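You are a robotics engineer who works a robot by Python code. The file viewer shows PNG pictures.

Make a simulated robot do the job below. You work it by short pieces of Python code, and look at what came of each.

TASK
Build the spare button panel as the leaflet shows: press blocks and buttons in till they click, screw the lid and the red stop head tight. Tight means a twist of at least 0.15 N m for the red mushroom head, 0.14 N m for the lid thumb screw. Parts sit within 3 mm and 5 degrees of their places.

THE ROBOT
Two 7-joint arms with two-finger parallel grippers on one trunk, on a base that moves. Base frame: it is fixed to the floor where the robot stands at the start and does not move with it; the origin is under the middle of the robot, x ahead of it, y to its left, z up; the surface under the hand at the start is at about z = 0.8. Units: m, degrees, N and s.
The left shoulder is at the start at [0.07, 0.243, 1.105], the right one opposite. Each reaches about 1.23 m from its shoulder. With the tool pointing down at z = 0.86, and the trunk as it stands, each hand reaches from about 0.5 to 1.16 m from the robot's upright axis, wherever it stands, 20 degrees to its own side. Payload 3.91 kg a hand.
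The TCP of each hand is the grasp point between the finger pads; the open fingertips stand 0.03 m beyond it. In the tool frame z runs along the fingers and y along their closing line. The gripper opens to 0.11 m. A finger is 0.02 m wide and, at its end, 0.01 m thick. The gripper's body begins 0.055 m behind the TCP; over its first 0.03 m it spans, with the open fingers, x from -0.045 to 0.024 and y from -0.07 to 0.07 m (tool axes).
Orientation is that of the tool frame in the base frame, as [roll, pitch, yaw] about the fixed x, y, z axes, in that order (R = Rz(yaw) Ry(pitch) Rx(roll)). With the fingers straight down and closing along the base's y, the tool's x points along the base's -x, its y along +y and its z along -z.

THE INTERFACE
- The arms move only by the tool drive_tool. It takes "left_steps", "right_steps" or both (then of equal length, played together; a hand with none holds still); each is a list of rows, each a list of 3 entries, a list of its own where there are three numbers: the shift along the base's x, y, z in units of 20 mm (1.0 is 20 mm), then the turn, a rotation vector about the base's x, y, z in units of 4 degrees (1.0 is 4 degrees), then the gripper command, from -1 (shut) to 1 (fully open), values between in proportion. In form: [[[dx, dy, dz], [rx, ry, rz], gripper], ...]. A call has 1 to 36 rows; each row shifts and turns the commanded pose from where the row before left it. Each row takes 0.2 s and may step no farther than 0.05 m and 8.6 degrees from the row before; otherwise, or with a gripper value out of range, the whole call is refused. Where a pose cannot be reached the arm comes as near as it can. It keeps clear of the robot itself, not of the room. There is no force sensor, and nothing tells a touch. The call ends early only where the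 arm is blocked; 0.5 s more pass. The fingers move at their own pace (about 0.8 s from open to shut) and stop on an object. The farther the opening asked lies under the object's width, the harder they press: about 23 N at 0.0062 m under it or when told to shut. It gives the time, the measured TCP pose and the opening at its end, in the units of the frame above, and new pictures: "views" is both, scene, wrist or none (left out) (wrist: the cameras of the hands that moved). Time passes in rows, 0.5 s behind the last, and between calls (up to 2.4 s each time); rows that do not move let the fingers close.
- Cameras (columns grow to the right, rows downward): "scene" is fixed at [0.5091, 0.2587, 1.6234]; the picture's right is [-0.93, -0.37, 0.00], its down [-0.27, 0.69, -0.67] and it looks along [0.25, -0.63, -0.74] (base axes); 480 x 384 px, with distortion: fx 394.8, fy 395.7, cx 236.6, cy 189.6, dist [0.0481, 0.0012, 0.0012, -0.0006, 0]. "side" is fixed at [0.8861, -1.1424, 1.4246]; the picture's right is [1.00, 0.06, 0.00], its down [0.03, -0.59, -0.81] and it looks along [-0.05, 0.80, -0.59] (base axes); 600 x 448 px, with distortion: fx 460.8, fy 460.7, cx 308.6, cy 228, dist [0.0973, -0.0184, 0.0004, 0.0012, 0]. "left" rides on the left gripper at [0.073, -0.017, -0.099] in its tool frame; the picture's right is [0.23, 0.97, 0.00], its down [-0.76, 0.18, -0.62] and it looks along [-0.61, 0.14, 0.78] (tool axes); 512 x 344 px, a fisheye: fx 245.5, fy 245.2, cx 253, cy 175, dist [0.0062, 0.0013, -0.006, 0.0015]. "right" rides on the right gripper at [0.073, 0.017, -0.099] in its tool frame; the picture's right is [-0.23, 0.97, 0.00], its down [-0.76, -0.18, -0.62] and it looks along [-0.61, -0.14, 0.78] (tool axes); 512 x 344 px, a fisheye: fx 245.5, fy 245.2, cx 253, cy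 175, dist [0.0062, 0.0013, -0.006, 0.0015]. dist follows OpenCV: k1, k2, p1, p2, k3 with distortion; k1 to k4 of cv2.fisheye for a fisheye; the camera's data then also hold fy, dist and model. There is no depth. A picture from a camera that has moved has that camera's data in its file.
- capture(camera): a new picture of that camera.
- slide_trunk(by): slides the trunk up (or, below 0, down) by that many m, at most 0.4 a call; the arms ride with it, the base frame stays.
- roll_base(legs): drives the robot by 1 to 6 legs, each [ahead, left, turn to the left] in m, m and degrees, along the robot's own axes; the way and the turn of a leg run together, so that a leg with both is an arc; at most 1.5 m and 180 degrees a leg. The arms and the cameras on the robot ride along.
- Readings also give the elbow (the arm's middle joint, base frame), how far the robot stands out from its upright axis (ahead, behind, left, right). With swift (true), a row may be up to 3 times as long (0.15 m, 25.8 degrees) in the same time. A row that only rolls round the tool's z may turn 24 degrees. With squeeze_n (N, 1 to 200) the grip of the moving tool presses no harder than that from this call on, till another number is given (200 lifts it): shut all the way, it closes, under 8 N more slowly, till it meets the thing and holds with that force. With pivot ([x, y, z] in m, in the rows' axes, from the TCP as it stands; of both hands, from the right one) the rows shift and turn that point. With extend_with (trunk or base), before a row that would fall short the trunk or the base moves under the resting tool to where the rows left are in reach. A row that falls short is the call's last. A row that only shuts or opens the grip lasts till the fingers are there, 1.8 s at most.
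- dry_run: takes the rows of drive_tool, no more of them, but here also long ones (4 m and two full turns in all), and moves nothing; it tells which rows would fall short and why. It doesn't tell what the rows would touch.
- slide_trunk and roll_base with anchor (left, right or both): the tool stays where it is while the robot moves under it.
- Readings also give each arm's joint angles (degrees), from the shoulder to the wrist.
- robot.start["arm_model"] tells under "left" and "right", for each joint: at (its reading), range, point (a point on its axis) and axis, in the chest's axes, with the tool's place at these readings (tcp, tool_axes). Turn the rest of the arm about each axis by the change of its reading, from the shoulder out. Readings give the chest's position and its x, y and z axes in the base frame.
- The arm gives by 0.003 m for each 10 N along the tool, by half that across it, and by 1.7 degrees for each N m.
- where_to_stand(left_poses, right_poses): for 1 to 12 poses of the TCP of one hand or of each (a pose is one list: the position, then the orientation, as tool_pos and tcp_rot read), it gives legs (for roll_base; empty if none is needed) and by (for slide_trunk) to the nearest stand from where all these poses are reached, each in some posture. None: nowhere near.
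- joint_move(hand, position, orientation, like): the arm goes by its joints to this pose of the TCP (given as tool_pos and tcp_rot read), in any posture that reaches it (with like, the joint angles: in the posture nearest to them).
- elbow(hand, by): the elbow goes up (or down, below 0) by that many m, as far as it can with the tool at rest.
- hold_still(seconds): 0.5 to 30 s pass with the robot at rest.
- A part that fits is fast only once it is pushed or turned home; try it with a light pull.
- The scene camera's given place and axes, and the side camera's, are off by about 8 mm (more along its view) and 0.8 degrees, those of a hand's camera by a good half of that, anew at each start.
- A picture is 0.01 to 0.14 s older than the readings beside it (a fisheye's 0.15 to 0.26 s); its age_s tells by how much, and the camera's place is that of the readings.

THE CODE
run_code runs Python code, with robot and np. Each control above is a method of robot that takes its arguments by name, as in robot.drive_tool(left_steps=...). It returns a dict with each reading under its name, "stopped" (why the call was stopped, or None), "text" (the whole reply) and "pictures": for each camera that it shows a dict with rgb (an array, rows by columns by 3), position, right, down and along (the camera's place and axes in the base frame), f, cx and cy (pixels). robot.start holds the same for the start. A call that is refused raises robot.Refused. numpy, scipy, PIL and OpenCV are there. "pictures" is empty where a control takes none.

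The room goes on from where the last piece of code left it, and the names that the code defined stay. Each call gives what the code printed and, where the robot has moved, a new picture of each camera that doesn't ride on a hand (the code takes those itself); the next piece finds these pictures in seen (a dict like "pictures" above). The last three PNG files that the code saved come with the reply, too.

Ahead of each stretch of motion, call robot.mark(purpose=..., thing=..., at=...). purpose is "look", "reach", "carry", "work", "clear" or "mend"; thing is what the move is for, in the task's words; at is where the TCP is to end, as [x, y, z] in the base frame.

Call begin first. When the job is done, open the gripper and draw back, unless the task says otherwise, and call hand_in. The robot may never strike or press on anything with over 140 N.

Request:
begin()

```text
The code runs in /workdir/runs/start0.
time_s: 0.0
left_tool_pos: [0.8279, 0.057, 1.0871]
left_tcp_rot: [179.8, 0.0, -179.9]
left_finger_gap: 0.1098
left_joint angles: [101.7, 29.5, -87.3, 89.8, -80.1, 98.1, -118.6]
left_elbow: [0.5513, 0.4754, 1.2082]
right_tool_pos: [0.6325, -0.6322, 1.0616]
right_tcp_rot: [179.9, 0.0, 180.0]
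right_finger_gap: 0.11
right_joint angles: [50.4, 78.1, -26.8, 105.4, -91.6, 114.9, -157.4]
right_elbow: [0.1893, -0.7686, 1.0469]
trunk travel left (down, up): [-0.55, 0.39]
robot x, y, heading: [-0.0001, -0.0003, 0.1]
stands out: [0.887, 0.27, 0.555, 0.857]
chest position: [0.0107, -0.0043, 1.1043]
chest axes: [[1.0, 0.0, -0.0089], [0.0, 1.0, 0.0034], [0.0089, -0.0034, 1.0]]
at 0 s; pictures: scene, side
```

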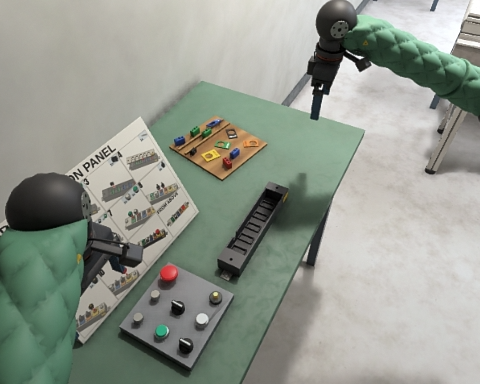

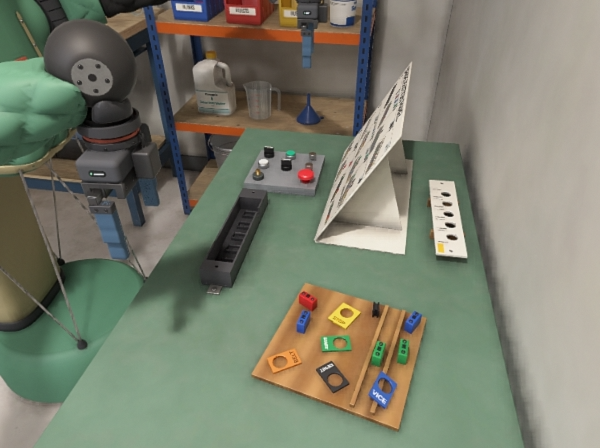

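```python
from PIL import Image
import cv2, os
print(os.getcwd())
print(robot.start.keys())
print(robot.start['text'])
print(robot.start['arm_model'])
P={}
for c in ['scene','side','left','right']:
    r=robot.capture(camera=c)
    print(r.keys()); 
    p=r['pictures'][c]; P[c]=p
    print({k:v for k,v in p.items() if k!='rgb'})
def save(p,name,s=2,crop=None):
    a=p['rgb'] if isinstance(p,dict) else p
    im=Image.fromarray(np.asarray(a).astype(np.uint8))
    if crop: im=im.crop(crop)
    im=im.resize((int(im.width*s),int(im.height*s)),Image.LANCZOS); im.save(name)
save(P['left'],'l.png',2.5);save(P['right'],'r.png',2.5);save(P['scene'],'sc.png',3)
```

```text
/workdir/runs/start0
dict_keys(['stopped', 'text', 'time_s', 'left_tool_pos', 'left_tcp_rot', 'left_finger_gap', 'left_joint angles', 'left_elbow', 'right_tool_pos', 'right_tcp_rot', 'right_finger_gap', 'right_joint angles', 'right_elbow', 'trunk travel left (down, up)', 'robot x, y, heading', 'stands out', 'chest position', 'chest axes', 'pictures', 'arm_model'])
time_s: 0.0
left_tool_pos: [0.8279, 0.057, 1.0871]
left_tcp_rot: [179.8, 0.0, -179.9]
left_finger_gap: 0.1098
left_joint angles: [101.7, 29.5, -87.3, 89.8, -80.1, 98.1, -118.6]
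left_elbow: [0.5513, 0.4754, 1.2082]
right_tool_pos: [0.6325, -0.6322, 1.0616]
right_tcp_rot: [179.9, 0.0, 180.0]
right_finger_gap: 0.11
right_joint angles: [50.4, 78.1, -26.8, 105.4, -91.6, 114.9, -157.4]
right_elbow: [0.1893, -0.7686, 1.0469]
trunk travel left (down, up): [-0.55, 0.39]
robot x, y, heading: [-0.0001, -0.0003, 0.1]
stands out: [0.887, 0.27, 0.555, 0.857]
chest position: [0.0107, -0.0043, 1.1043]
chest axes: [[1.0, 0.0, -0.0089], [0.0, 1.0, 0.0034], [0.0089, -0.0034, 1.0]]
{'left': {'at': [101.7, 29.47, -87.25, 89.83, -80.12, 98.13, -118.64], 'range': [[-66.0, 170.0], [-23.0, 147.0], [-147.0, 147.0], [2.0, 144.0], [-164.0, 164.0], [-115.0, 115.0], [-172.0, 172.0]], 'point': [[0.0601, 0.1596, 0.0008], [0.0601, 0.2462, 0.0005], [0.1982, 0.3261, 0.0301], [0.5378, 0.4803, 0.1049], [0.6448, 0.3601, 0.1363], [0.8053, 0.0656, 0.1887], [0.8062, 0.0653, 0.1337]], 'axis': [[0.0, -1.0, 0.0034], [-0.2116, 0.0033, 0.9774], [-0.851, -0.4925, -0.1825], [0.2344, -0.045, -0.9711], [-0.4726, 0.8676, -0.1543], [0.8771, 0.4801, 0.0127], [-0.0174, 0.0053, 0.9998]], 'slides': [False, False, False, False, False, False, False], 'tcp': [0.8086, 0.0645, -0.0013], 'tool_axes': [[-0.9998, -0.0008, -0.0174], [-0.0007, 1.0, -0.0053], [0.0174, -0.0053, -0.9998]]}, 'right': {'at': [50.37, 78.07, -26.83, 105.4, -91.61, 114.88, -157.43], 'range': [[-66.0, 170.0], [-23.0, 147.0], [-147.0, 147.0], [2.0, 144.0], [-164.0, 164.0], [-115.0, 115.0], [-172.0, 172.0]], 'point': [[0.0601, -0.1521, 0.0018], [0.0601, -0.2388, 0.0021], [0.0861, -0.3976, -0.0185], [0.1804, -0.7646, -0.0513], [0.3278, -0.7426, 0.0173], [0.6097, -0.6234, 0.164], [0.6106, -0.6238, 0.109]], 'axis': [[0.0, -1.0, 0.0034], [-0.6309, -0.0026, -0.7759], [0.1603, -0.9789, -0.1271], [-0.3926, -0.1814, 0.9016], [0.8305, 0.3512, 0.4323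], [-0.3839, 0.9233, -0.0125], [0.0166, -0.0067, -0.9998]], 'slides': [False, False, False, False, False, False, False], 'tcp': [0.6129, -0.6247, -0.0259], 'tool_axes': [[-0.9999, -0.0003, -0.0166], [-0.0002, 1.0, -0.0067], [0.0166, -0.0067, -0.9998]]}}
dict_keys(['stopped', 'text', 'taken', 'pictures'])
{'position': array([0.5091, 0.2587, 1.6234]), 'right': array([-0.9282, -0.3721,  0.    ]), 'down': array([-0.2749,  0.6857, -0.674 ]), 'along': array([ 0.2508, -0.6256, -0.7387]), 'f': 394.8, 'cx': 236.6, 'cy': 189.6, 'fy': 395.7, 'dist': array([ 0.0481,  0.0012,  0.0012, -0.0006,  0.    ]), 'model': 'radial', 'age_s': 0.113}
dict_keys(['stopped', 'text', 'taken', 'pictures'])
{'position': array([ 0.8861, -1.1424,  1.4246]), 'right': array([0.9984, 0.0564, 0.    ]), 'down': array([ 0.0334, -0.5908, -0.8062]), 'along': array([-0.0455,  0.8049, -0.5917]), 'f': 460.8, 'cx': 308.6, 'cy': 228.0, 'fy': 460.7, 'dist': array([ 0.0973, -0.0184,  0.0004,  0.0012,  0.    ]), 'model': 'radial', 'age_s': 0.059}
dict_keys(['stopped', 'text', 'taken', 'pictures'])
{'position': array([0.7559, 0.0397, 1.1877]), 'right': array([-0.2296,  0.9733,  0.0018]), 'down': array([0.7618, 0.1785, 0.6227]), 'along': array([ 0.6057,  0.1443, -0.7824]), 'f': 245.5, 'cx': 253.0, 'cy': 175.0, 'fy': 245.2, 'dist': array([ 0.0062,  0.0013, -0.006 ,  0.0015]), 'model': 'fisheye', 'age_s': 0.231}
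dict_keys(['stopped', 'text', 'taken', 'pictures'])
{'position': array([ 0.5586, -0.6154,  1.1614]), 'right': array([2.282e-01, 9.736e-01, 3.000e-04]), 'down': array([ 0.7621, -0.1788,  0.6223]), 'along': array([ 0.6059, -0.1418, -0.7828]), 'f': 245.5, 'cx': 253.0, 'cy': 175.0, 'fy': 245.2, 'dist': array([ 0.0062,  0.0013, -0.006 ,  0.0015]), 'model': 'fisheye', 'age_s': 0.218}
at 0 s; pictures: l.png, r.png, sc.png
```

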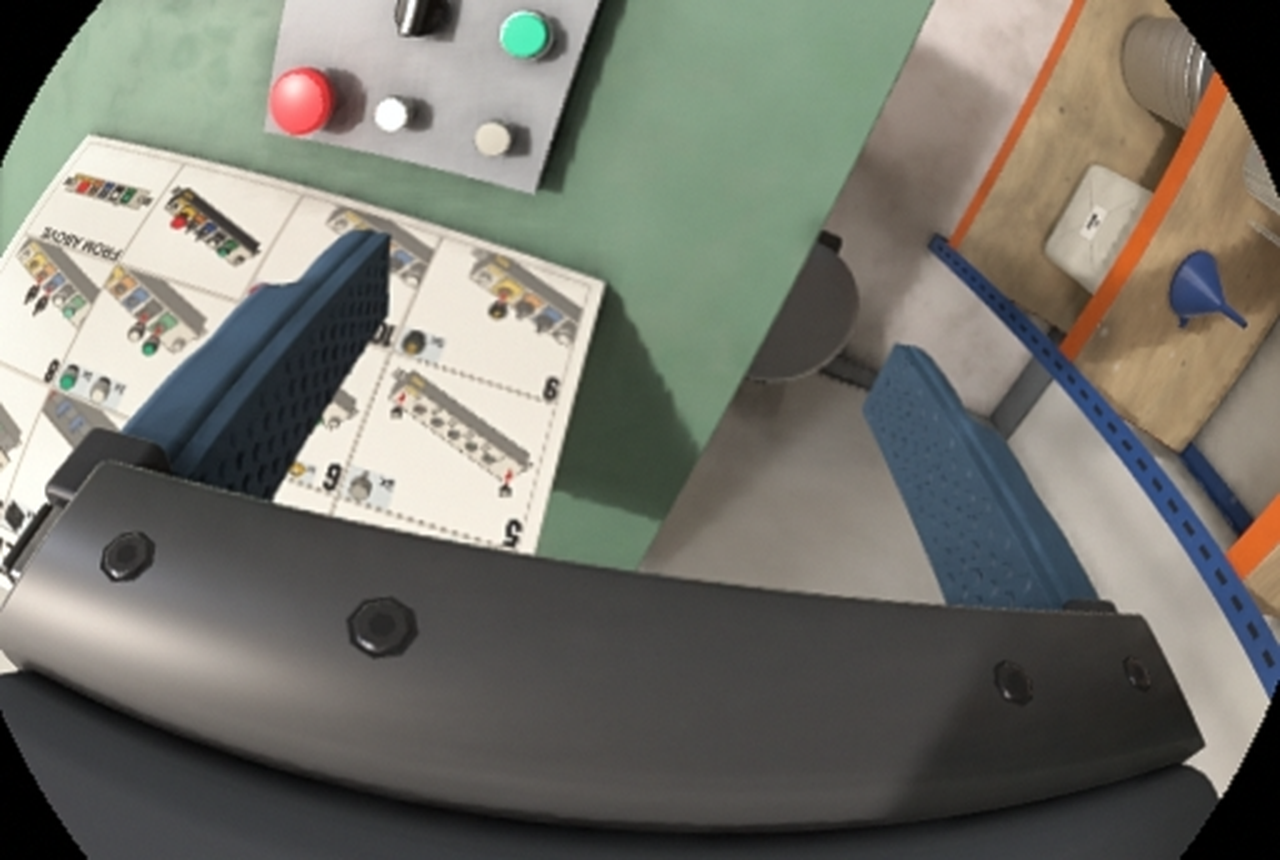

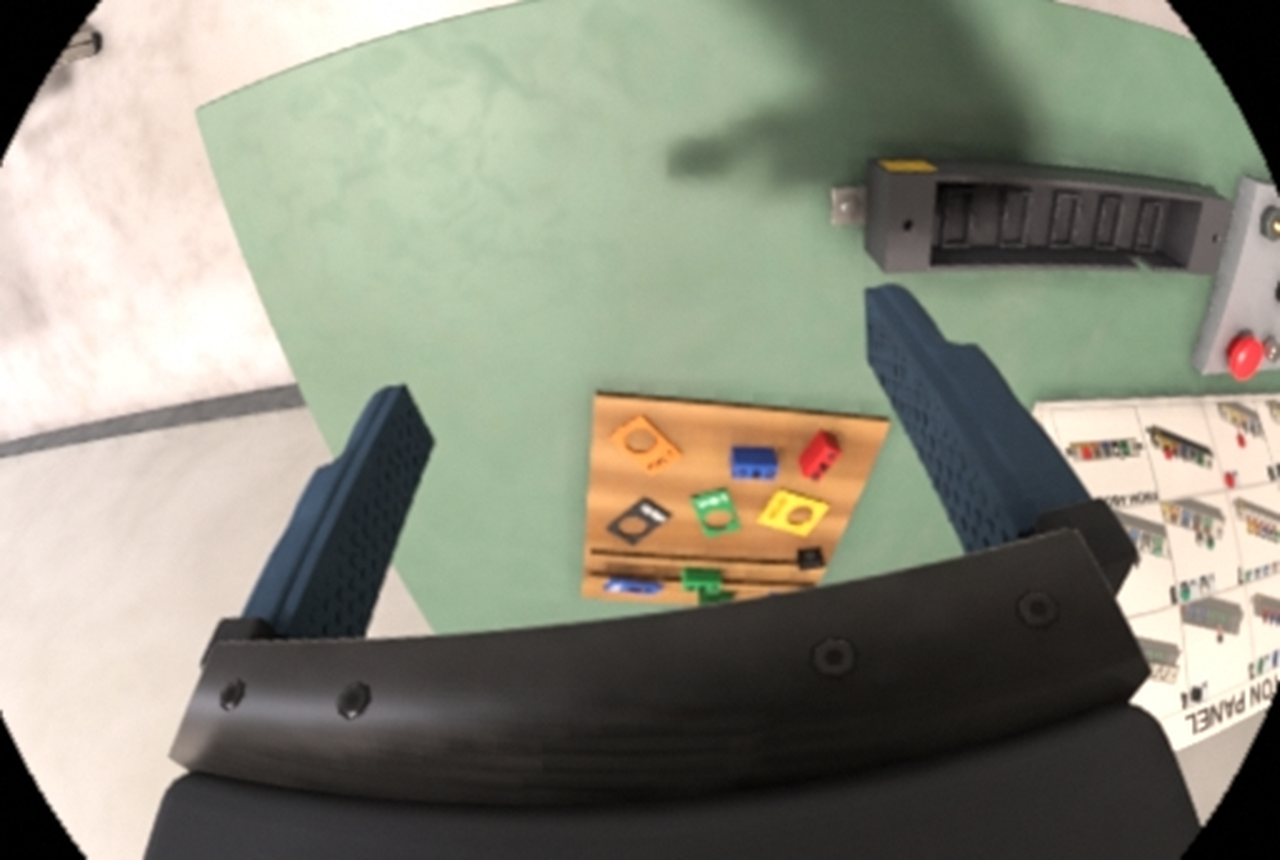

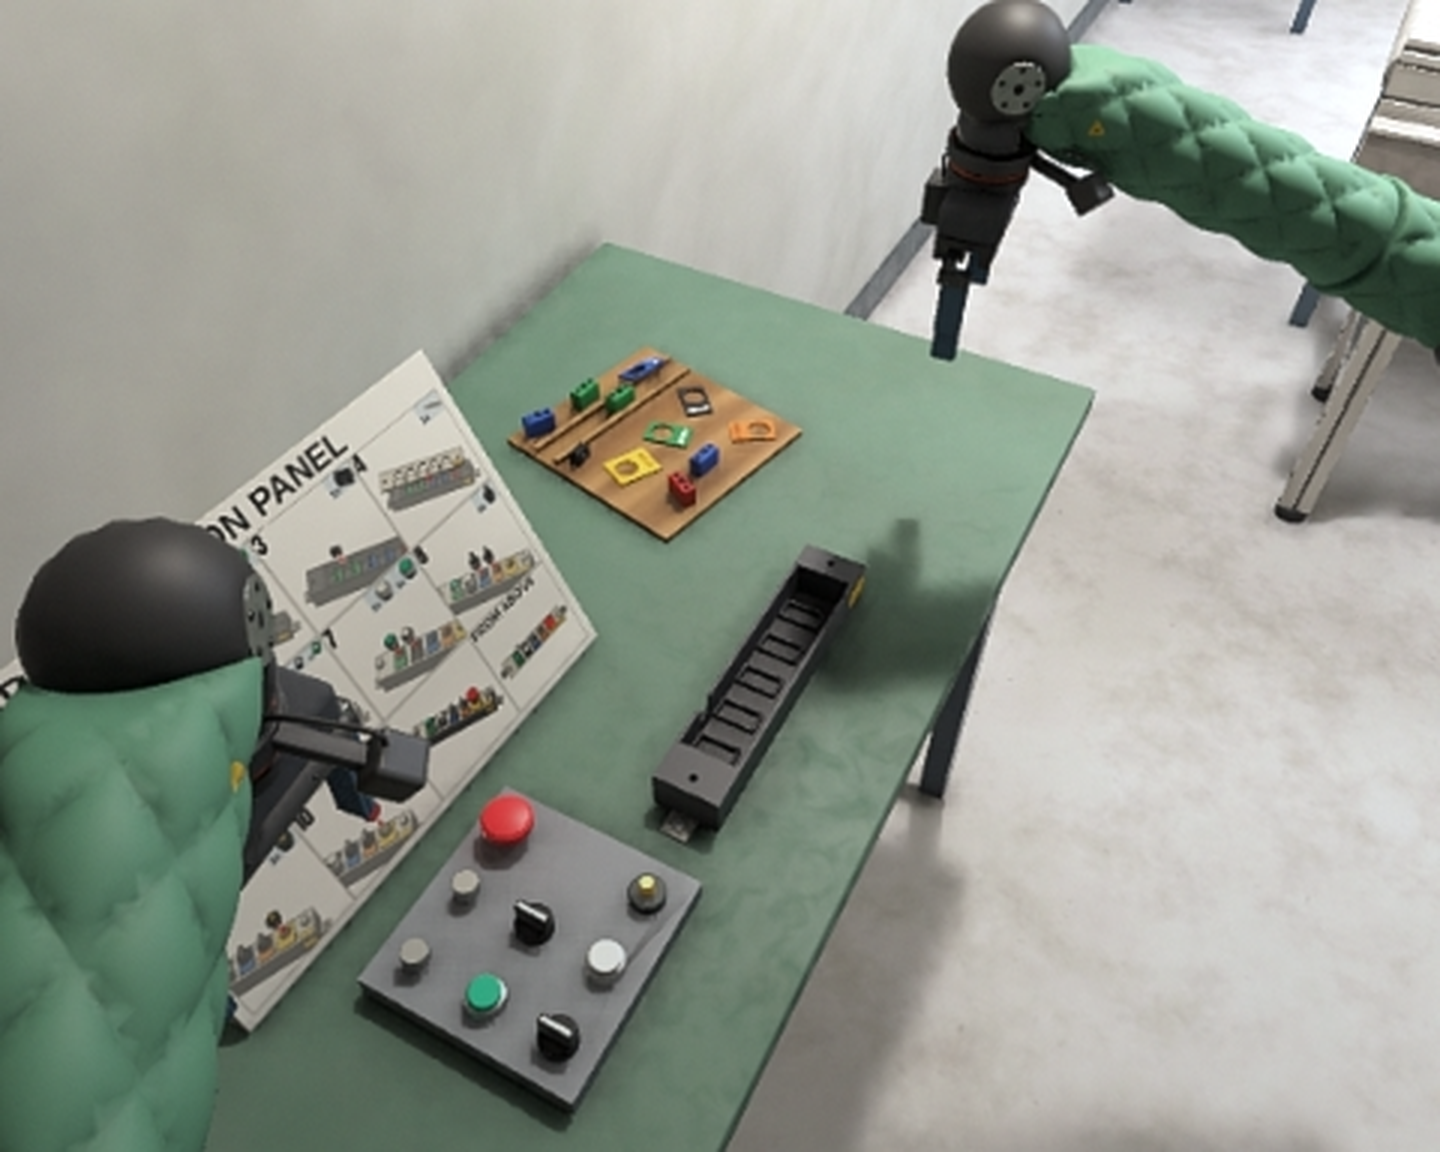

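```python
from scipy.spatial.transform import Rotation as Rot
np.set_printoptions(precision=4,suppress=True)
def Rc(p): return np.stack([p['right'],p['down'],p['along']],1)
def Kof(p): return np.array([[p['f'],0,p['cx']],[0,p['fy'],p['cy']],[0,0,1.]])
def ray(p,uv):
    uv=np.asarray(uv,float).reshape(-1,1,2)
    if p['model']=='fisheye':
        x=(uv[:,0,0]-p['cx'])/p['f']; y=(uv[:,0,1]-p['cy'])/p['fy']
        td=np.hypot(x,y); th=td.copy(); k=p['dist']
        for _ in range(20):
            th=td/(1+k[0]*th**2+k[1]*th**4+k[2]*th**6+k[3]*th**8)
        s=np.sin(th)/np.maximum(td,1e-9)
        d=np.stack([x*s,y*s,np.cos(th)],1)
    else:
        n=cv2.undistortPoints(uv,Kof(p),np.asarray(p['dist'],float))[:,0]
        d=np.c_[n,np.ones(len(n))]; d/=np.linalg.norm(d,axis=1)[:,None]
    return d@Rc(p).T
def proj(p,X):
    X=np.asarray(X,float).reshape(-1,3); c=(X-p['position'])@Rc(p)
    if p['model']=='fisheye':
        r=np.hypot(c[:,0],c[:,1]); th=np.arctan2(r,c[:,2]); k=p['dist']
        td=th*(1+k[0]*th**2+k[1]*th**4+k[2]*th**6+k[3]*th**8); s=td/np.maximum(r,1e-12)
        return np.stack([p['f']*c[:,0]*s+p['cx'],p['fy']*c[:,1]*s+p['cy']],1)
    x=c[:,0]/c[:,2];y=c[:,1]/c[:,2];k1,k2,p1,p2,k3=p['dist'];r2=x*x+y*y
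    f=1+k1*r2+k2*r2**2+k3*r2**3
    return np.stack([p['f']*(x*f+2*p1*x*y+p2*(r2+2*x*x))+p['cx'],p['fy']*(y*f+p1*(r2+2*y*y)+2*p2*x*y)+p['cy']],1)
def onz(p,uv,z):
    d=ray(p,uv); t=(z-p['position'][2])/d[:,2]; return p['position']+d*t[:,None]
def tri(obs):
    A=np.zeros((3,3));b=np.zeros(3)
    for p,uv in obs:
        d=ray(p,uv)[0]; M=np.eye(3)-np.outer(d,d); A+=M;b+=M@p['position']
    X=np.linalg.solve(A,b)
    return X,[np.round(proj(p,X)[0]-np.array(uv),1) for p,uv in obs]
def zoom(p,name,box,s=6,grid=20):
    # crop with pixel-coordinate ticks
    from PIL import ImageDraw
    a=p['rgb'] if isinstance(p,dict) else p
    im=Image.fromarray(np.asarray(a).astype(np.uint8)).crop(box)
    im=im.resize((int(im.width*s),int(im.height*s)),Image.BICUBIC); d=ImageDraw.Draw(im)
    for u in range((box[0]//grid+1)*grid,box[2],grid):
        x=(u-box[0]+.5)*s; d.line([(x,0),(x,8)],fill=(255,255,0)); d.text((x+2,8),str(u),fill=(255,255,0))
    for v in range((box[1]//grid+1)*grid,box[3],grid):
        y=(v-box[1]+.5)*s; d.line([(0,y),(8,y)],fill=(255,255,0)); d.text((10,y-4),str(v),fill=(255,255,0))
    im.save(name)
zoom(P['side'],'a.png',(180,40,500,300),4)
zoom(P['side'],'b.png',(240,270,450,440),6)
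zoom(P['scene'],'c.png',(40,110,220,360),5)
```

```text
at 0 s; pictures: a.png, b.png, c.png
```

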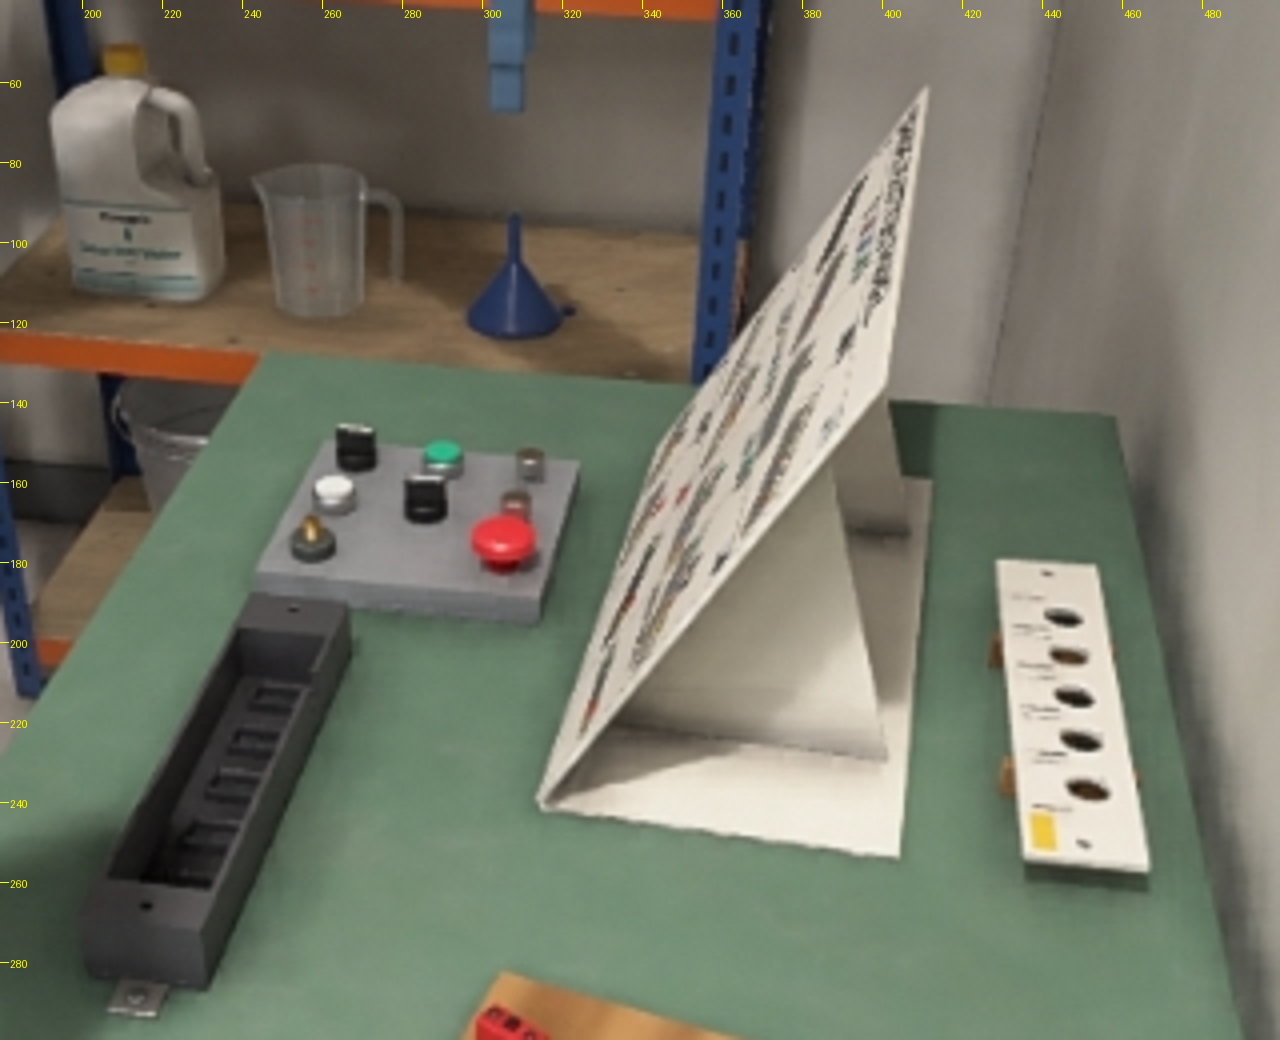

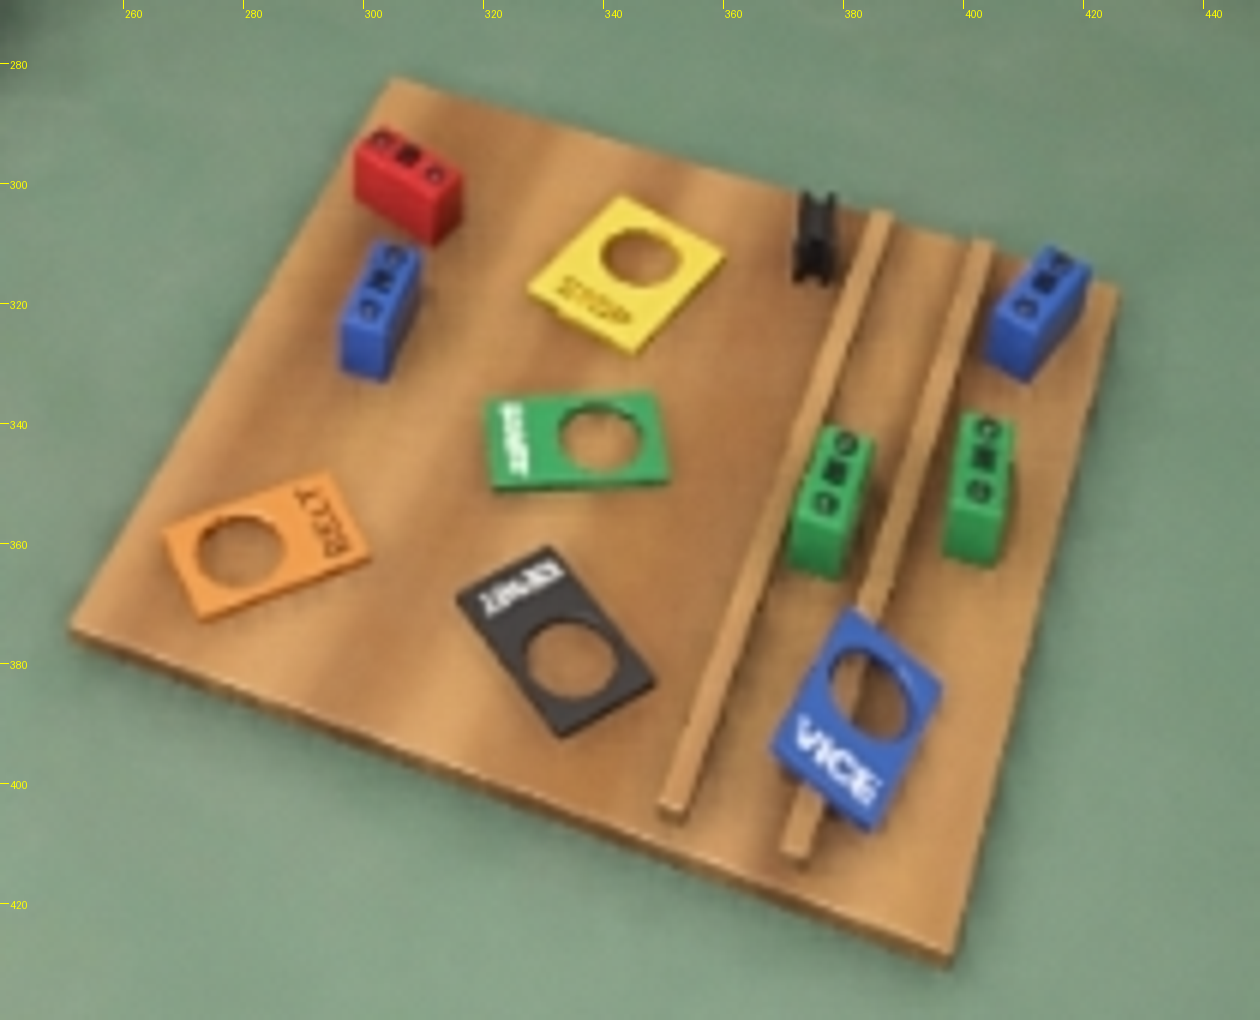

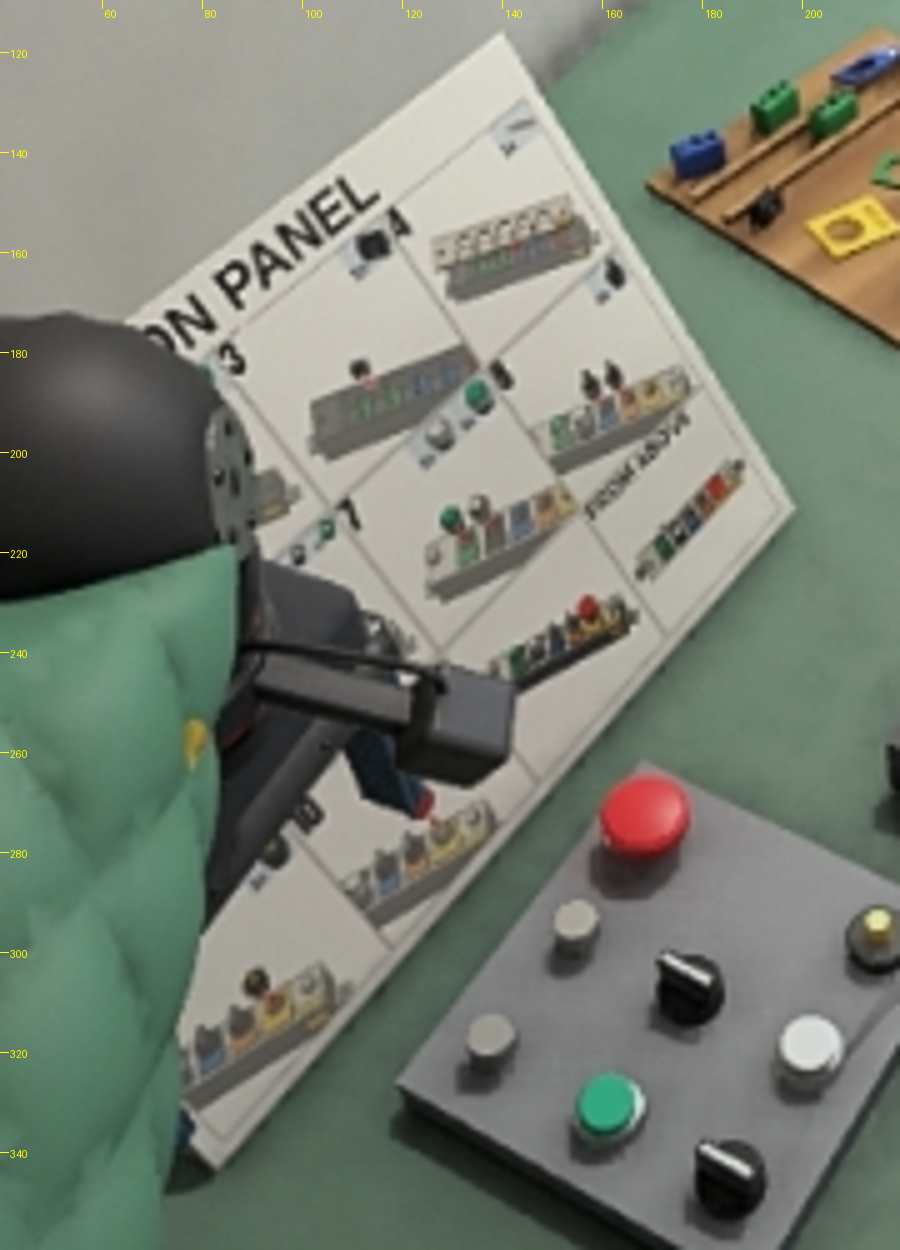

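```python
sc,sd,L0,R0=P['scene'],P['side'],P['left'],P['right']
pts={'leaf_bot_right':[(sc,(198.5,211)),(sd,(314,239.5)),(R0,(413.6,161.5)),(L0,(35.6,54.4))],
'leaf_top_right':[(sc,(140,116)),(sd,(401,136))],
'leaf_bot_left':[(sc,(82.5,342.5)),(sd,(343.5,151)),(L0,(242,113))],
'tray_A':[(sc,(222,180)),(sd,(305,282.3)),(R0,(355.6,168))],
'tray_B':[(sc,(267,143.5)),(sd,(251,373.5)),(R0,(238.4,157.6))],
'tray_C':[(sc,(216,115.5)),(sd,(398,428.5)),(R0,(232.6,239.5))],
'tray_D':[(sc,(168.8,146)),(sd,(426,317.3))],
'hole_R':[(sc,(276.7,187.3)),(sd,(215.9,265.8)),(R0,(363,89.5))],
'hole_L':[(sc,(230.5,258.8)),(sd,(252.8,191.6)),(R0,(486,95))],
'red':[(sc,(168.6,272)),(sd,(305.5,173.3)),(L0,(120,40))],
'green':[(sc,(161,330)),(sd,(290.2,152.3)),(L0,(209,13.5))],
}
for k,v in pts.items(): print(k,*tri(v))
print('leaf top left ray',onz(sd,(411,61.5),1.04))
for uv in [(428.7,179.5),(453.5,180.3),(466.6,255.5),(435.4,253.8)]: print(onz(sd,uv,0.81))
for uv in [(245,127.5),(458,143),(490,299)]: print('table',onz(sd,uv,0.8))
for uv in [(202,80.5),(364.5,129.5),(240,383)]: print('table',onz(sc,uv,0.8))
```

```text
leaf_bot_right [ 0.8581 -0.3469  0.8087] [array([ 1.6, -7.4]), array([2.4, 0.2]), array([ 3. , -5.9]), array([5.5, 0.6])]
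leaf_top_right [ 1.0046 -0.3556  1.0566] [array([-2.4, -1.5]), array([-3.1,  1.9])]
leaf_bot_left [0.9204 0.0695 0.8122] [array([ 2., -4.]), array([0.6, 0.5]), array([ 5.3, -0.3])]
tray_A [ 0.8497 -0.4749  0.7986] [array([-0.2, -4.4]), array([4.3, 1.1]), array([ 3.4, -8.2])]
tray_B [ 0.7789 -0.6858  0.795 ] [array([ 1. , -4.9]), array([6.8, 0.9]), array([ 4.1, -9.6])]
tray_C [ 0.9969 -0.7613  0.7963] [array([-0.5, -5.7]), array([ 3.1, -1.3]), array([ 2.7, -8.6])]
tray_D [ 1.0648 -0.5423  0.7886] [array([-0.7, -0.3]), array([-1.3,  0.5])]
hole_R [ 0.6812 -0.4746  0.831 ] [array([ 1. , -3.5]), array([6.7, 1.9]), array([ 3.7, -9.1])]
hole_L [ 0.7098 -0.2062  0.8384] [array([ 0.4, -2.4]), array([4.5, 0.4]), array([ 1.6, -6. ])]
red [ 0.8212 -0.1253  0.8487] [array([ 2.7, -5.2]), array([ 0.2, -0.4]), array([8.4, 0.2])]
green [ 0.7725 -0.0042  0.8419] [array([ 3.3, -5. ]), array([0.5, 0.4]), array([8.2, 1.7])]
leaf top left ray [[1.0887 0.1528 1.04  ]]
[[ 1.1393 -0.0752  0.81  ]]
[[ 1.2018 -0.0764  0.81  ]]
[[ 1.1693 -0.3836  0.81  ]]
[[ 1.107 -0.382  0.81 ]]
table [[0.6017 0.2441 0.8   ]]
table [[1.2619 0.164  0.8   ]]
table [[ 1.1886 -0.4973  0.8   ]]
table [[ 1.1152 -0.9041  0.8   ]]
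table [[ 0.5003 -0.8394  0.8   ]]
table [[0.5943 0.0281 0.8   ]]
at 0 s; pictures: none, as the robot has not moved
```

```python
from scipy.spatial.transform import Slerp
import pickle
RD=np.diag([-1.,1,-1])
def Rz(a): return Rot.from_euler('z',a,degrees=True).as_matrix()
def Ry(a): return Rot.from_euler('y',a,degrees=True).as_matrix()
def Rx(a): return Rot.from_euler('x',a,degrees=True).as_matrix()
def down(yaw=0,pitch=0,roll=0): return Rz(yaw)@Ry(-pitch)@Rx(roll)@RD
def eul(R): return Rot.from_matrix(R).as_euler('xyz',degrees=True)
def Rof(e): return Rot.from_euler('xyz',e,degrees=True).as_matrix()
last=dict(robot.start)
def meas(h,r=None):
    r=r or last
    return np.array(r[h+'_tool_pos'],float),Rof(r[h+'_tcp_rot'])
CMD={h:[*meas(h),1.0] for h in('left','right')}
CAMT={'left':np.array([0.073,-0.017,-0.099]),'right':np.array([0.073,0.017,-0.099])}
def gcmd(w): return float(np.clip(w/0.11*2-1,-1,1))
def plan(h,wps,v=0.035,w=7.0,n=None,start=None,ease=True,blend=0.0):
    """wps: list of (pos,R,grip) (None keeps). returns poses along an eased path"""
    p0,Ra,g0=start or CMD[h]
    Ps=[np.array(p0)];Rs=[Ra];Gs=[g0]
    for wp in wps:
        p,R,g=(list(wp)+[None,None])[:3]
        Ps.append(Ps[-1] if p is None else np.array(p,float));Rs.append(Rs[-1] if R is None else R);Gs.append(Gs[-1] if g is None else g)
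    T=[0]
    for i in range(1,len(Ps)):
        a=np.degrees(Rot.from_matrix(Rs[i]@Rs[i-1].T).magnitude())
        T.append(T[-1]+max(np.linalg.norm(Ps[i]-Ps[i-1])/v,a/w,1e-3))
    T=np.array(T);tot=T[-1]
    if n is None: n=max(1,int(np.ceil(tot+(min(2,tot) if ease else 0))))
    if ease and n>=3:
        k=min(2,(n-1)//2); wt=np.ones(n)
        for i in range(k): wt[i]=wt[-1-i]=(i+1)/(k+1)
    else: wt=np.ones(n)
    ts=np.cumsum(wt)/wt.sum()*tot; ts[-1]=tot
    sl=Slerp(T,Rot.from_matrix(np.array(Rs)));Ps=np.array(Ps)
    def at(t): return np.array([np.interp(t,T,Ps[:,j]) for j in range(3)])
    out=[]
    for t in ts:
        b=min(blend,t,tot-t)
        p=np.mean([at(t+s) for s in np.linspace(-b,b,9)],0) if b>0 else at(t)
        out.append((p,sl(min(t,tot)).as_matrix(),float(np.interp(t,T,Gs))))
    return out
def torows(h,poses,start=None):
    p,R,g=start or CMD[h];rows=[]
    for q,S,gg in poses:
        rows.append([list(map(float,(q-p)/0.02)),list(map(float,Rot.from_matrix(S@R.T).as_rotvec(degrees=True)/4)),float(gg)]);p,R=q,S
    return rows
def show(r):
    print('t',r['time_s'],'stopped',r['stopped'])
    for h in('left','right'):
        p,R=meas(h,r); e=Rot.from_matrix(R@CMD[h][1].T).as_rotvec(degrees=True)
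        print(' ',h,p,r[h+'_tcp_rot'],'gap',r[h+'_finger_gap'],'err mm',np.round((p-CMD[h][0])*1e3,1),'deg',np.round(e,1),'q',r[h+'_joint angles'])
LOG=[]
def play(left=None,right=None,quiet=False,**kw):
    global last
    n=max(len(left or []),len(right or []))
    ps={}
    for h,x in(('left',left),('right',right)):
        if x: ps[h]=list(x)+[x[-1]]*(n-len(x))
    for i in range(0,n,36):
        a={h+'_steps':torows(h,x[i:i+36]) for h,x in ps.items()}
        r=robot.drive_tool(**a,**kw); last=r
        for h,x in ps.items(): CMD[h]=list(x[min(i+35,n-1)])
        LOG.append({k:v for k,v in r.items() if k!='pictures'})
        if r['stopped']:
            print(r['text']); break
    if not quiet: show(r)
    return r
def dry(left=None,right=None):
    a={h+'_steps':torows(h,x[:36]) for h,x in(('left',left),('right',right)) if x}
    r=robot.dry_run(**a); print(r['text']); return r
PICS={}
def snap(cam,name):
    p=robot.capture(camera=cam)['pictures'][cam]; p=dict(p); p['cam']=cam
    if cam in('left','right'):
        p['tp'],p['tR']=meas(cam); p['gap']=last[cam+'_finger_gap']; p['cmd']=[np.array(CMD[cam][0]),np.array(CMD[cam][1])]
    PICS[name]=p; return p
for c,nm in(('left','L0'),('right','R0'),('scene','sc0'),('side','sd0')):
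    p=dict(P[c]);p['cam']=c
    if c in('left','right'): p['tp'],p['tR']=meas(c);p['gap']=0.11
    PICS[nm]=p
for h,nm in(('left','L0'),('right','R0')):
    p=PICS[nm]; print(h,p['tR'].T@(p['position']-p['tp']),'\n',p['tR'].T@Rc(p))
LO=np.array([0.858,-0.347,0.805]);Lu=np.array([0.147,0.989,0]);Lv=np.array([0.495,-0.0735,0.866]);Ln=np.cross(Lv,Lu);print(Ln)
def readpose(u,v,d,pitch=35):
    R=down(-12,pitch); c=LO+Lu*u+Lv*v+Ln*d
    return c-R@CAMT['left'],R
pA,RA=readpose(0.315,0.14,0.215);print(pA)
pl=plan('left',[(pA,RA,None)]);print(len(pl));dry(left=pl)
pB,RB=readpose(0.105,0.14,0.215);print(pB)
dry(left=plan('left',[(pA,RA,None),(pB,RB,None)]))
```

```text
left [ 0.072  -0.0168 -0.1007] 
 [[ 0.2279 -0.7621 -0.606 ]
 [ 0.9737  0.1793  0.1405]
 [ 0.0016 -0.6221  0.7829]]
right [ 0.0739  0.017  -0.0998] 
 [[-0.2282 -0.7621 -0.6059]
 [ 0.9736 -0.1777 -0.1432]
 [ 0.0014 -0.6226  0.7826]]
[-0.8565  0.1273  0.5004]
[ 0.907  -0.026   0.9946]
8
every row is in reach
[ 0.8762 -0.2337  0.9946]
every row is in reach
at 0 s; pictures: scene, side
```

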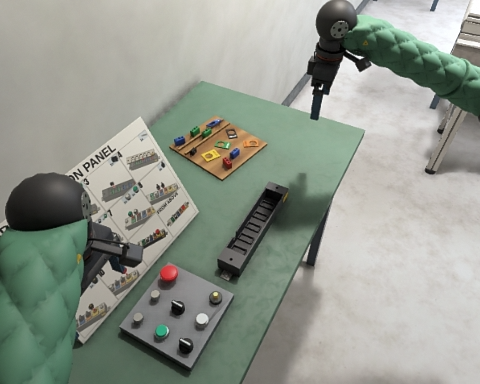

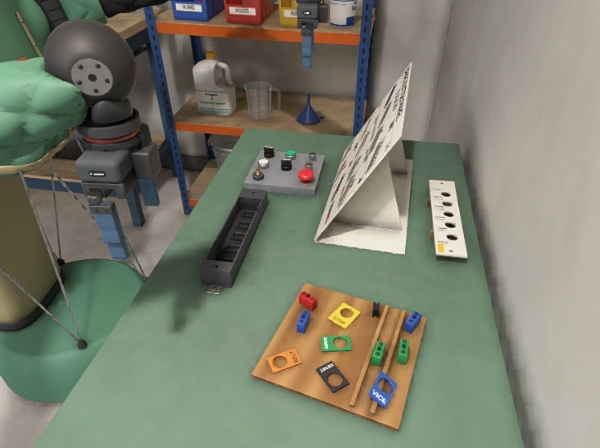

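```python
robot.mark(purpose='look',thing='leaflet',at=list(pA))
play(left=plan('left',[(pA,RA,None)]))
p=snap('left','LA')
def rot180(p): return np.ascontiguousarray(p['rgb'][::-1,::-1])
save(rot180(p),'a.png',3)
print(p['tR'].T@(p['position']-p['tp']))
```

```text
t 2.7 stopped None
  left [ 0.9052 -0.0221  0.998 ] [180.0, 35.2, 167.9] gap 0.1098 err mm [-1.8  3.9  3.4] deg [-0.  -0.2 -0.1] q [96.1, 26.9, -92.2, 95.0, -115.2, 71.0, -118.7]
  right [ 0.6325 -0.6321  1.0617] [179.8, 0.0, 180.0] gap 0.11 err mm [0.  0.1 0.1] deg [ 0.1 -0.  -0. ] q [50.4, 78.0, -26.8, 105.4, -91.6, 115.0, -157.4]
[ 0.0734 -0.0181 -0.0991]
at 3 s; pictures: scene, side, a.png
```

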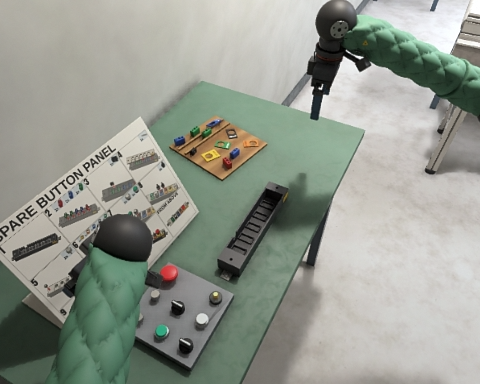

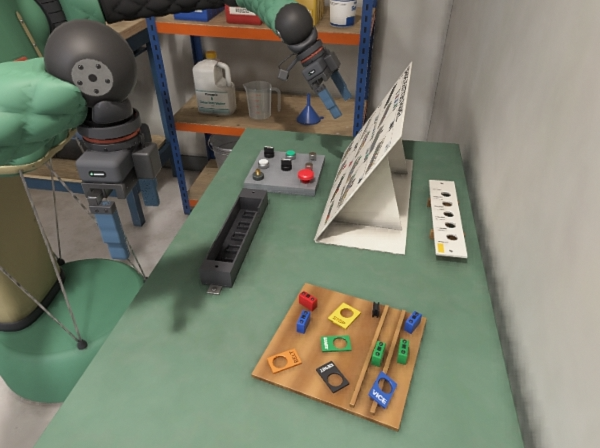

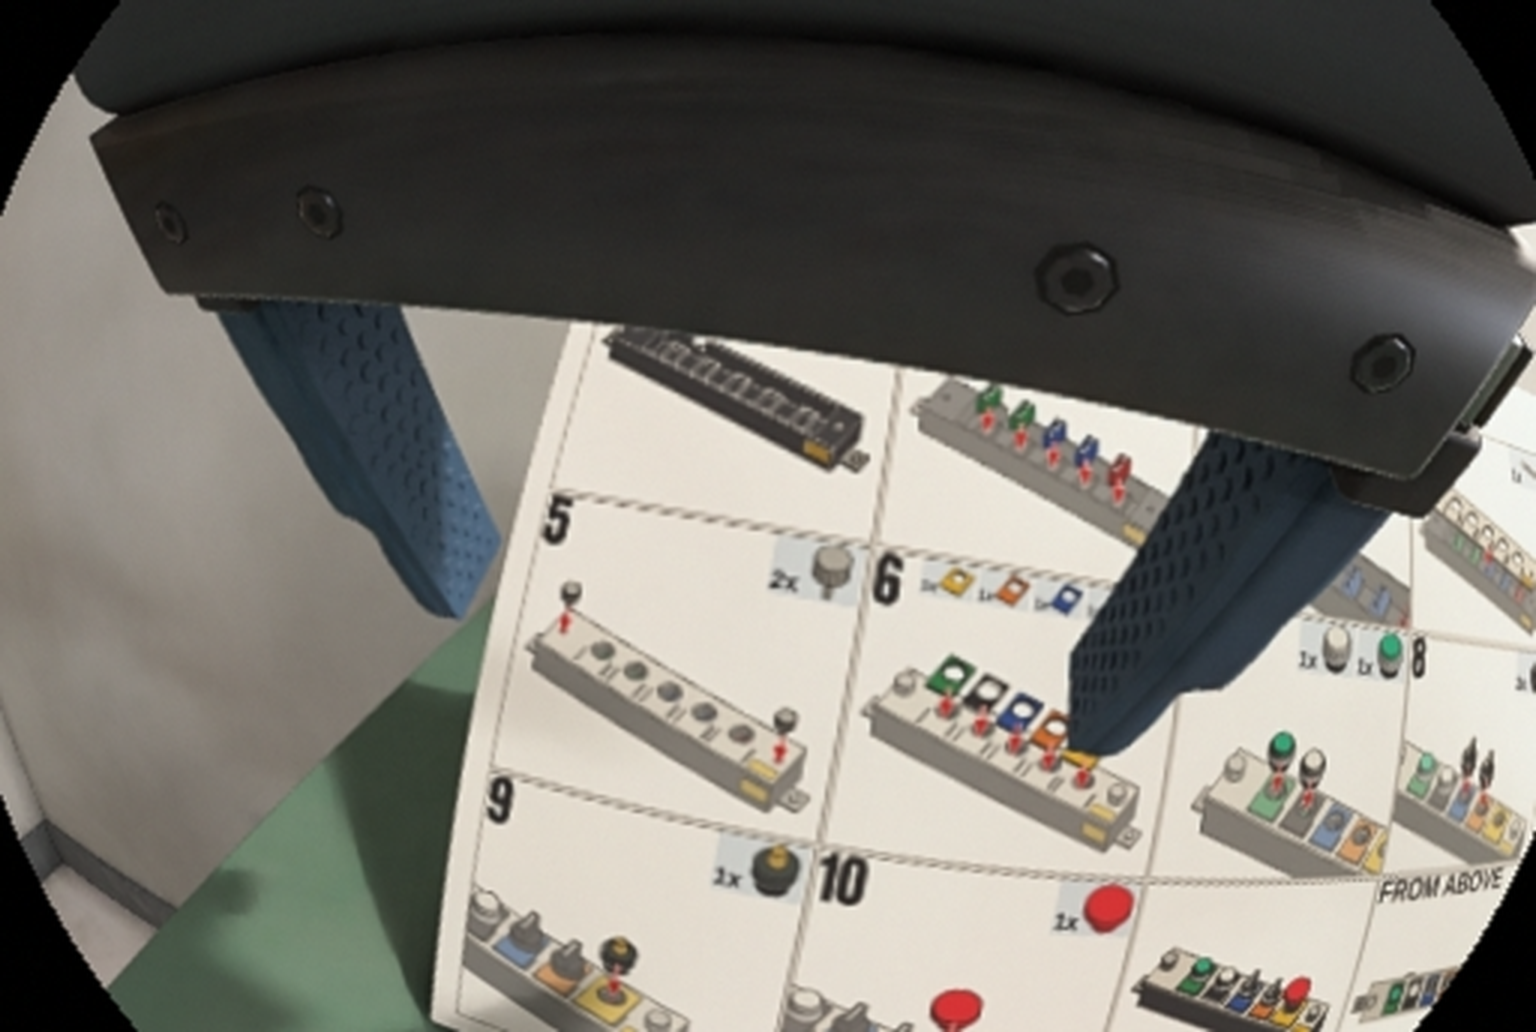

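```python
def rect(p,O,U,V,ur,vr,res=0.0002,name=None,ticks=None):
    us=np.arange(ur[0],ur[1],res*np.sign(ur[1]-ur[0]));vs=np.arange(vr[0],vr[1],res*np.sign(vr[1]-vr[0]))
    X=O+us[None,:,None]*U+vs[:,None,None]*V
    uv=proj(p,X.reshape(-1,3)).reshape(len(vs),len(us),2).astype(np.float32)
    im=cv2.remap(np.asarray(p['rgb']).astype(np.uint8),uv[...,0],uv[...,1],cv2.INTER_CUBIC)
    if name: Image.fromarray(im).save(name)
    return im
rect(PICS['LA'],LO,Lu,Lv,(0.44,0.19),(0.27,0.08),0.00017,'a.png')
rect(PICS['LA'],LO,Lu,Lv,(0.44,0.0),(0.18,0.0),0.00028,'b.png')
print(last['text'])
```

```text
time_s: 2.7
left_tool_pos: [0.9052, -0.0221, 0.998]
left_tcp_rot: [180.0, 35.2, 167.9]
left_finger_gap: 0.1098
left_joint angles: [96.1, 26.9, -92.2, 95.0, -115.2, 71.0, -118.7]
left_elbow: [0.5677, 0.4564, 1.1558]
right_tool_pos: [0.6325, -0.6321, 1.0617]
right_tcp_rot: [179.8, 0.0, 180.0]
right_finger_gap: 0.11
right_joint angles: [50.4, 78.0, -26.8, 105.4, -91.6, 115.0, -157.4]
right_elbow: [0.1918, -0.7672, 1.0497]
left joints allow a turn about the tool's z of: [60.0, -330.0]
trunk travel left (down, up): [-0.55, 0.39]
robot x, y, heading: [-0.0001, -0.0003, 0.1]
stands out: [0.942, 0.27, 0.529, 0.858]
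chest position: [0.0108, -0.0047, 1.1044]
chest axes: [[1.0, 0.0, -0.009], [0.0, 1.0, 0.0037], [0.009, -0.0037, 1.0]]
at 3 s; pictures: a.png, b.png
```

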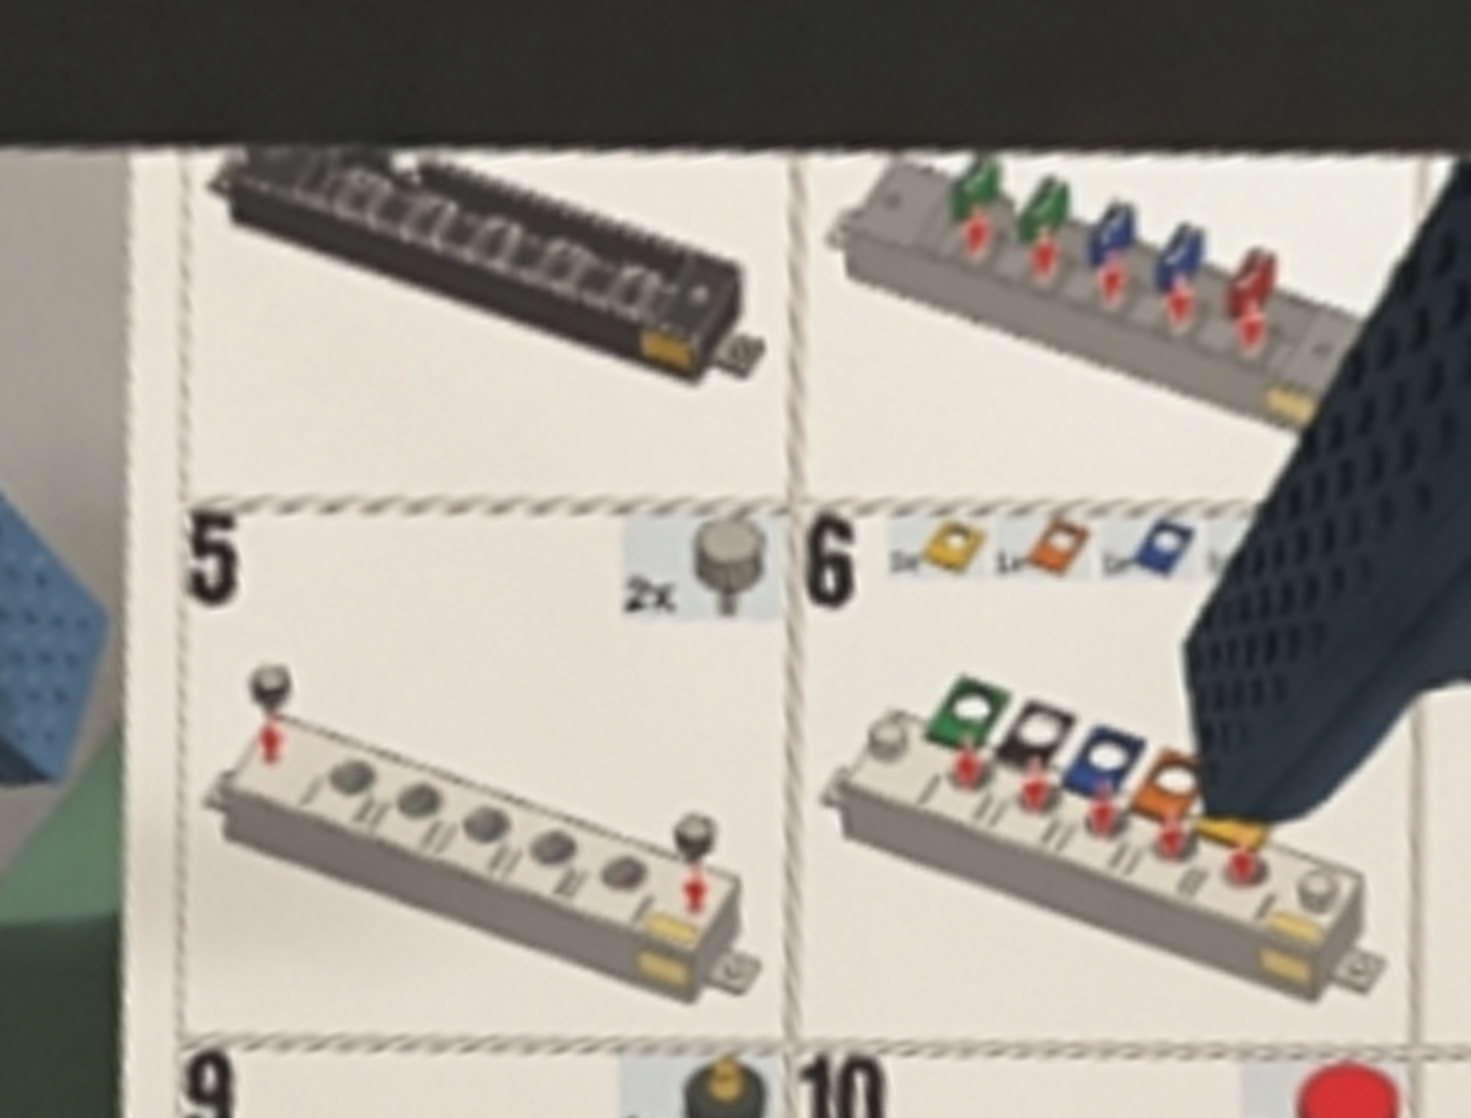

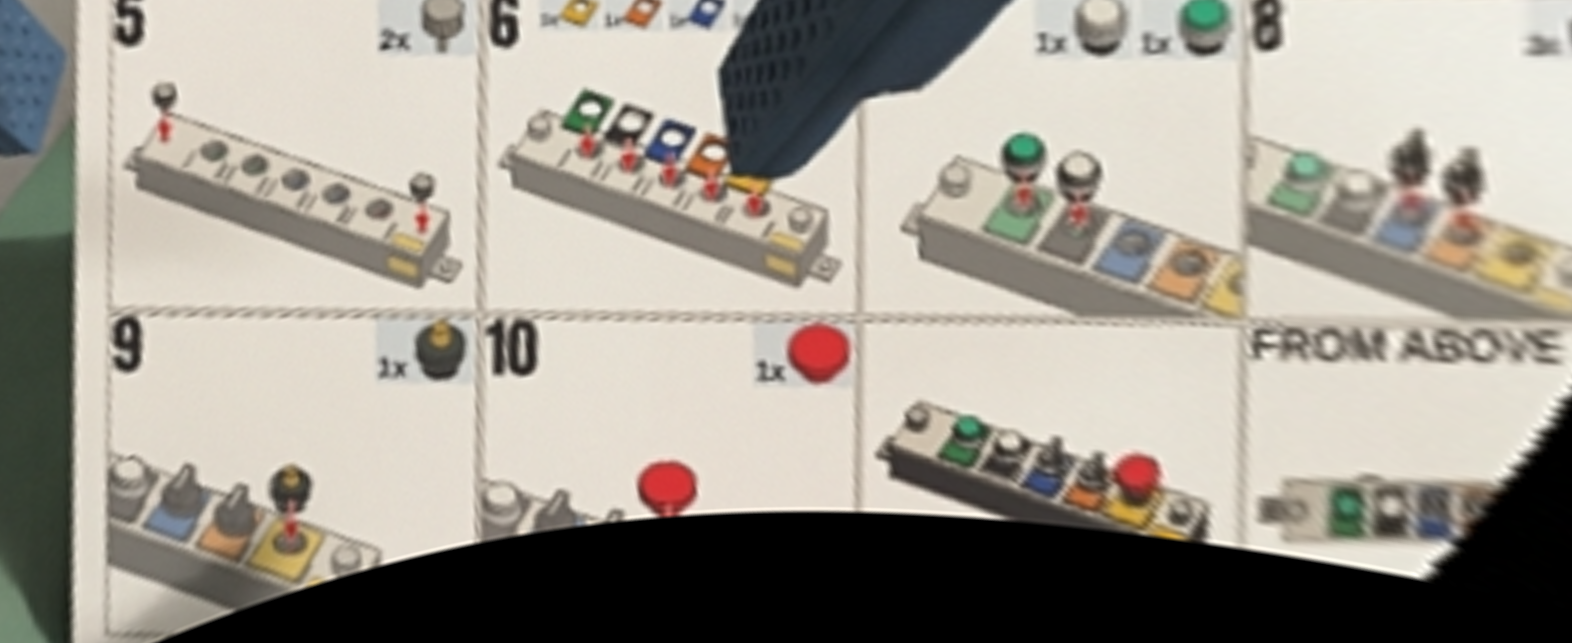

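```python
pB,RB=readpose(0.075,0.15,0.222,33);print(pB)
robot.mark(purpose='look',thing='leaflet',at=list(pB))
play(left=plan('left',[(pB,RB,None)]))
p=snap('left','LB')
print(p['tR'].T@(p['position']-p['tp']))
rect(p,LO,Lu,Lv,(0.23,-0.02),(0.28,0.08),0.00017,'a.png')
rect(p,LO,Lu,Lv,(0.23,-0.02),(0.18,0.0),0.00017,'b.png')
```

```text
[ 0.8693 -0.2629  1.0027]
t 4.9 stopped None
  left [ 0.8682 -0.26    1.0054] [-180.0, 33.2, 168.3] gap 0.1098 err mm [-1.1  2.9  2.7] deg [-0.  -0.2  0.3] q [97.0, 4.4, -91.7, 81.7, -114.2, 76.2, -110.7]
  right [ 0.6325 -0.6322  1.0615] [179.9, 0.0, 180.0] gap 0.11 err mm [ 0.   0.  -0.1] deg [0. 0. 0.] q [50.6, 77.8, -26.8, 105.6, -91.6, 115.3, -157.1]
[ 0.0722 -0.0164 -0.0987]
at 5 s; pictures: scene, side, a.png, b.png
```

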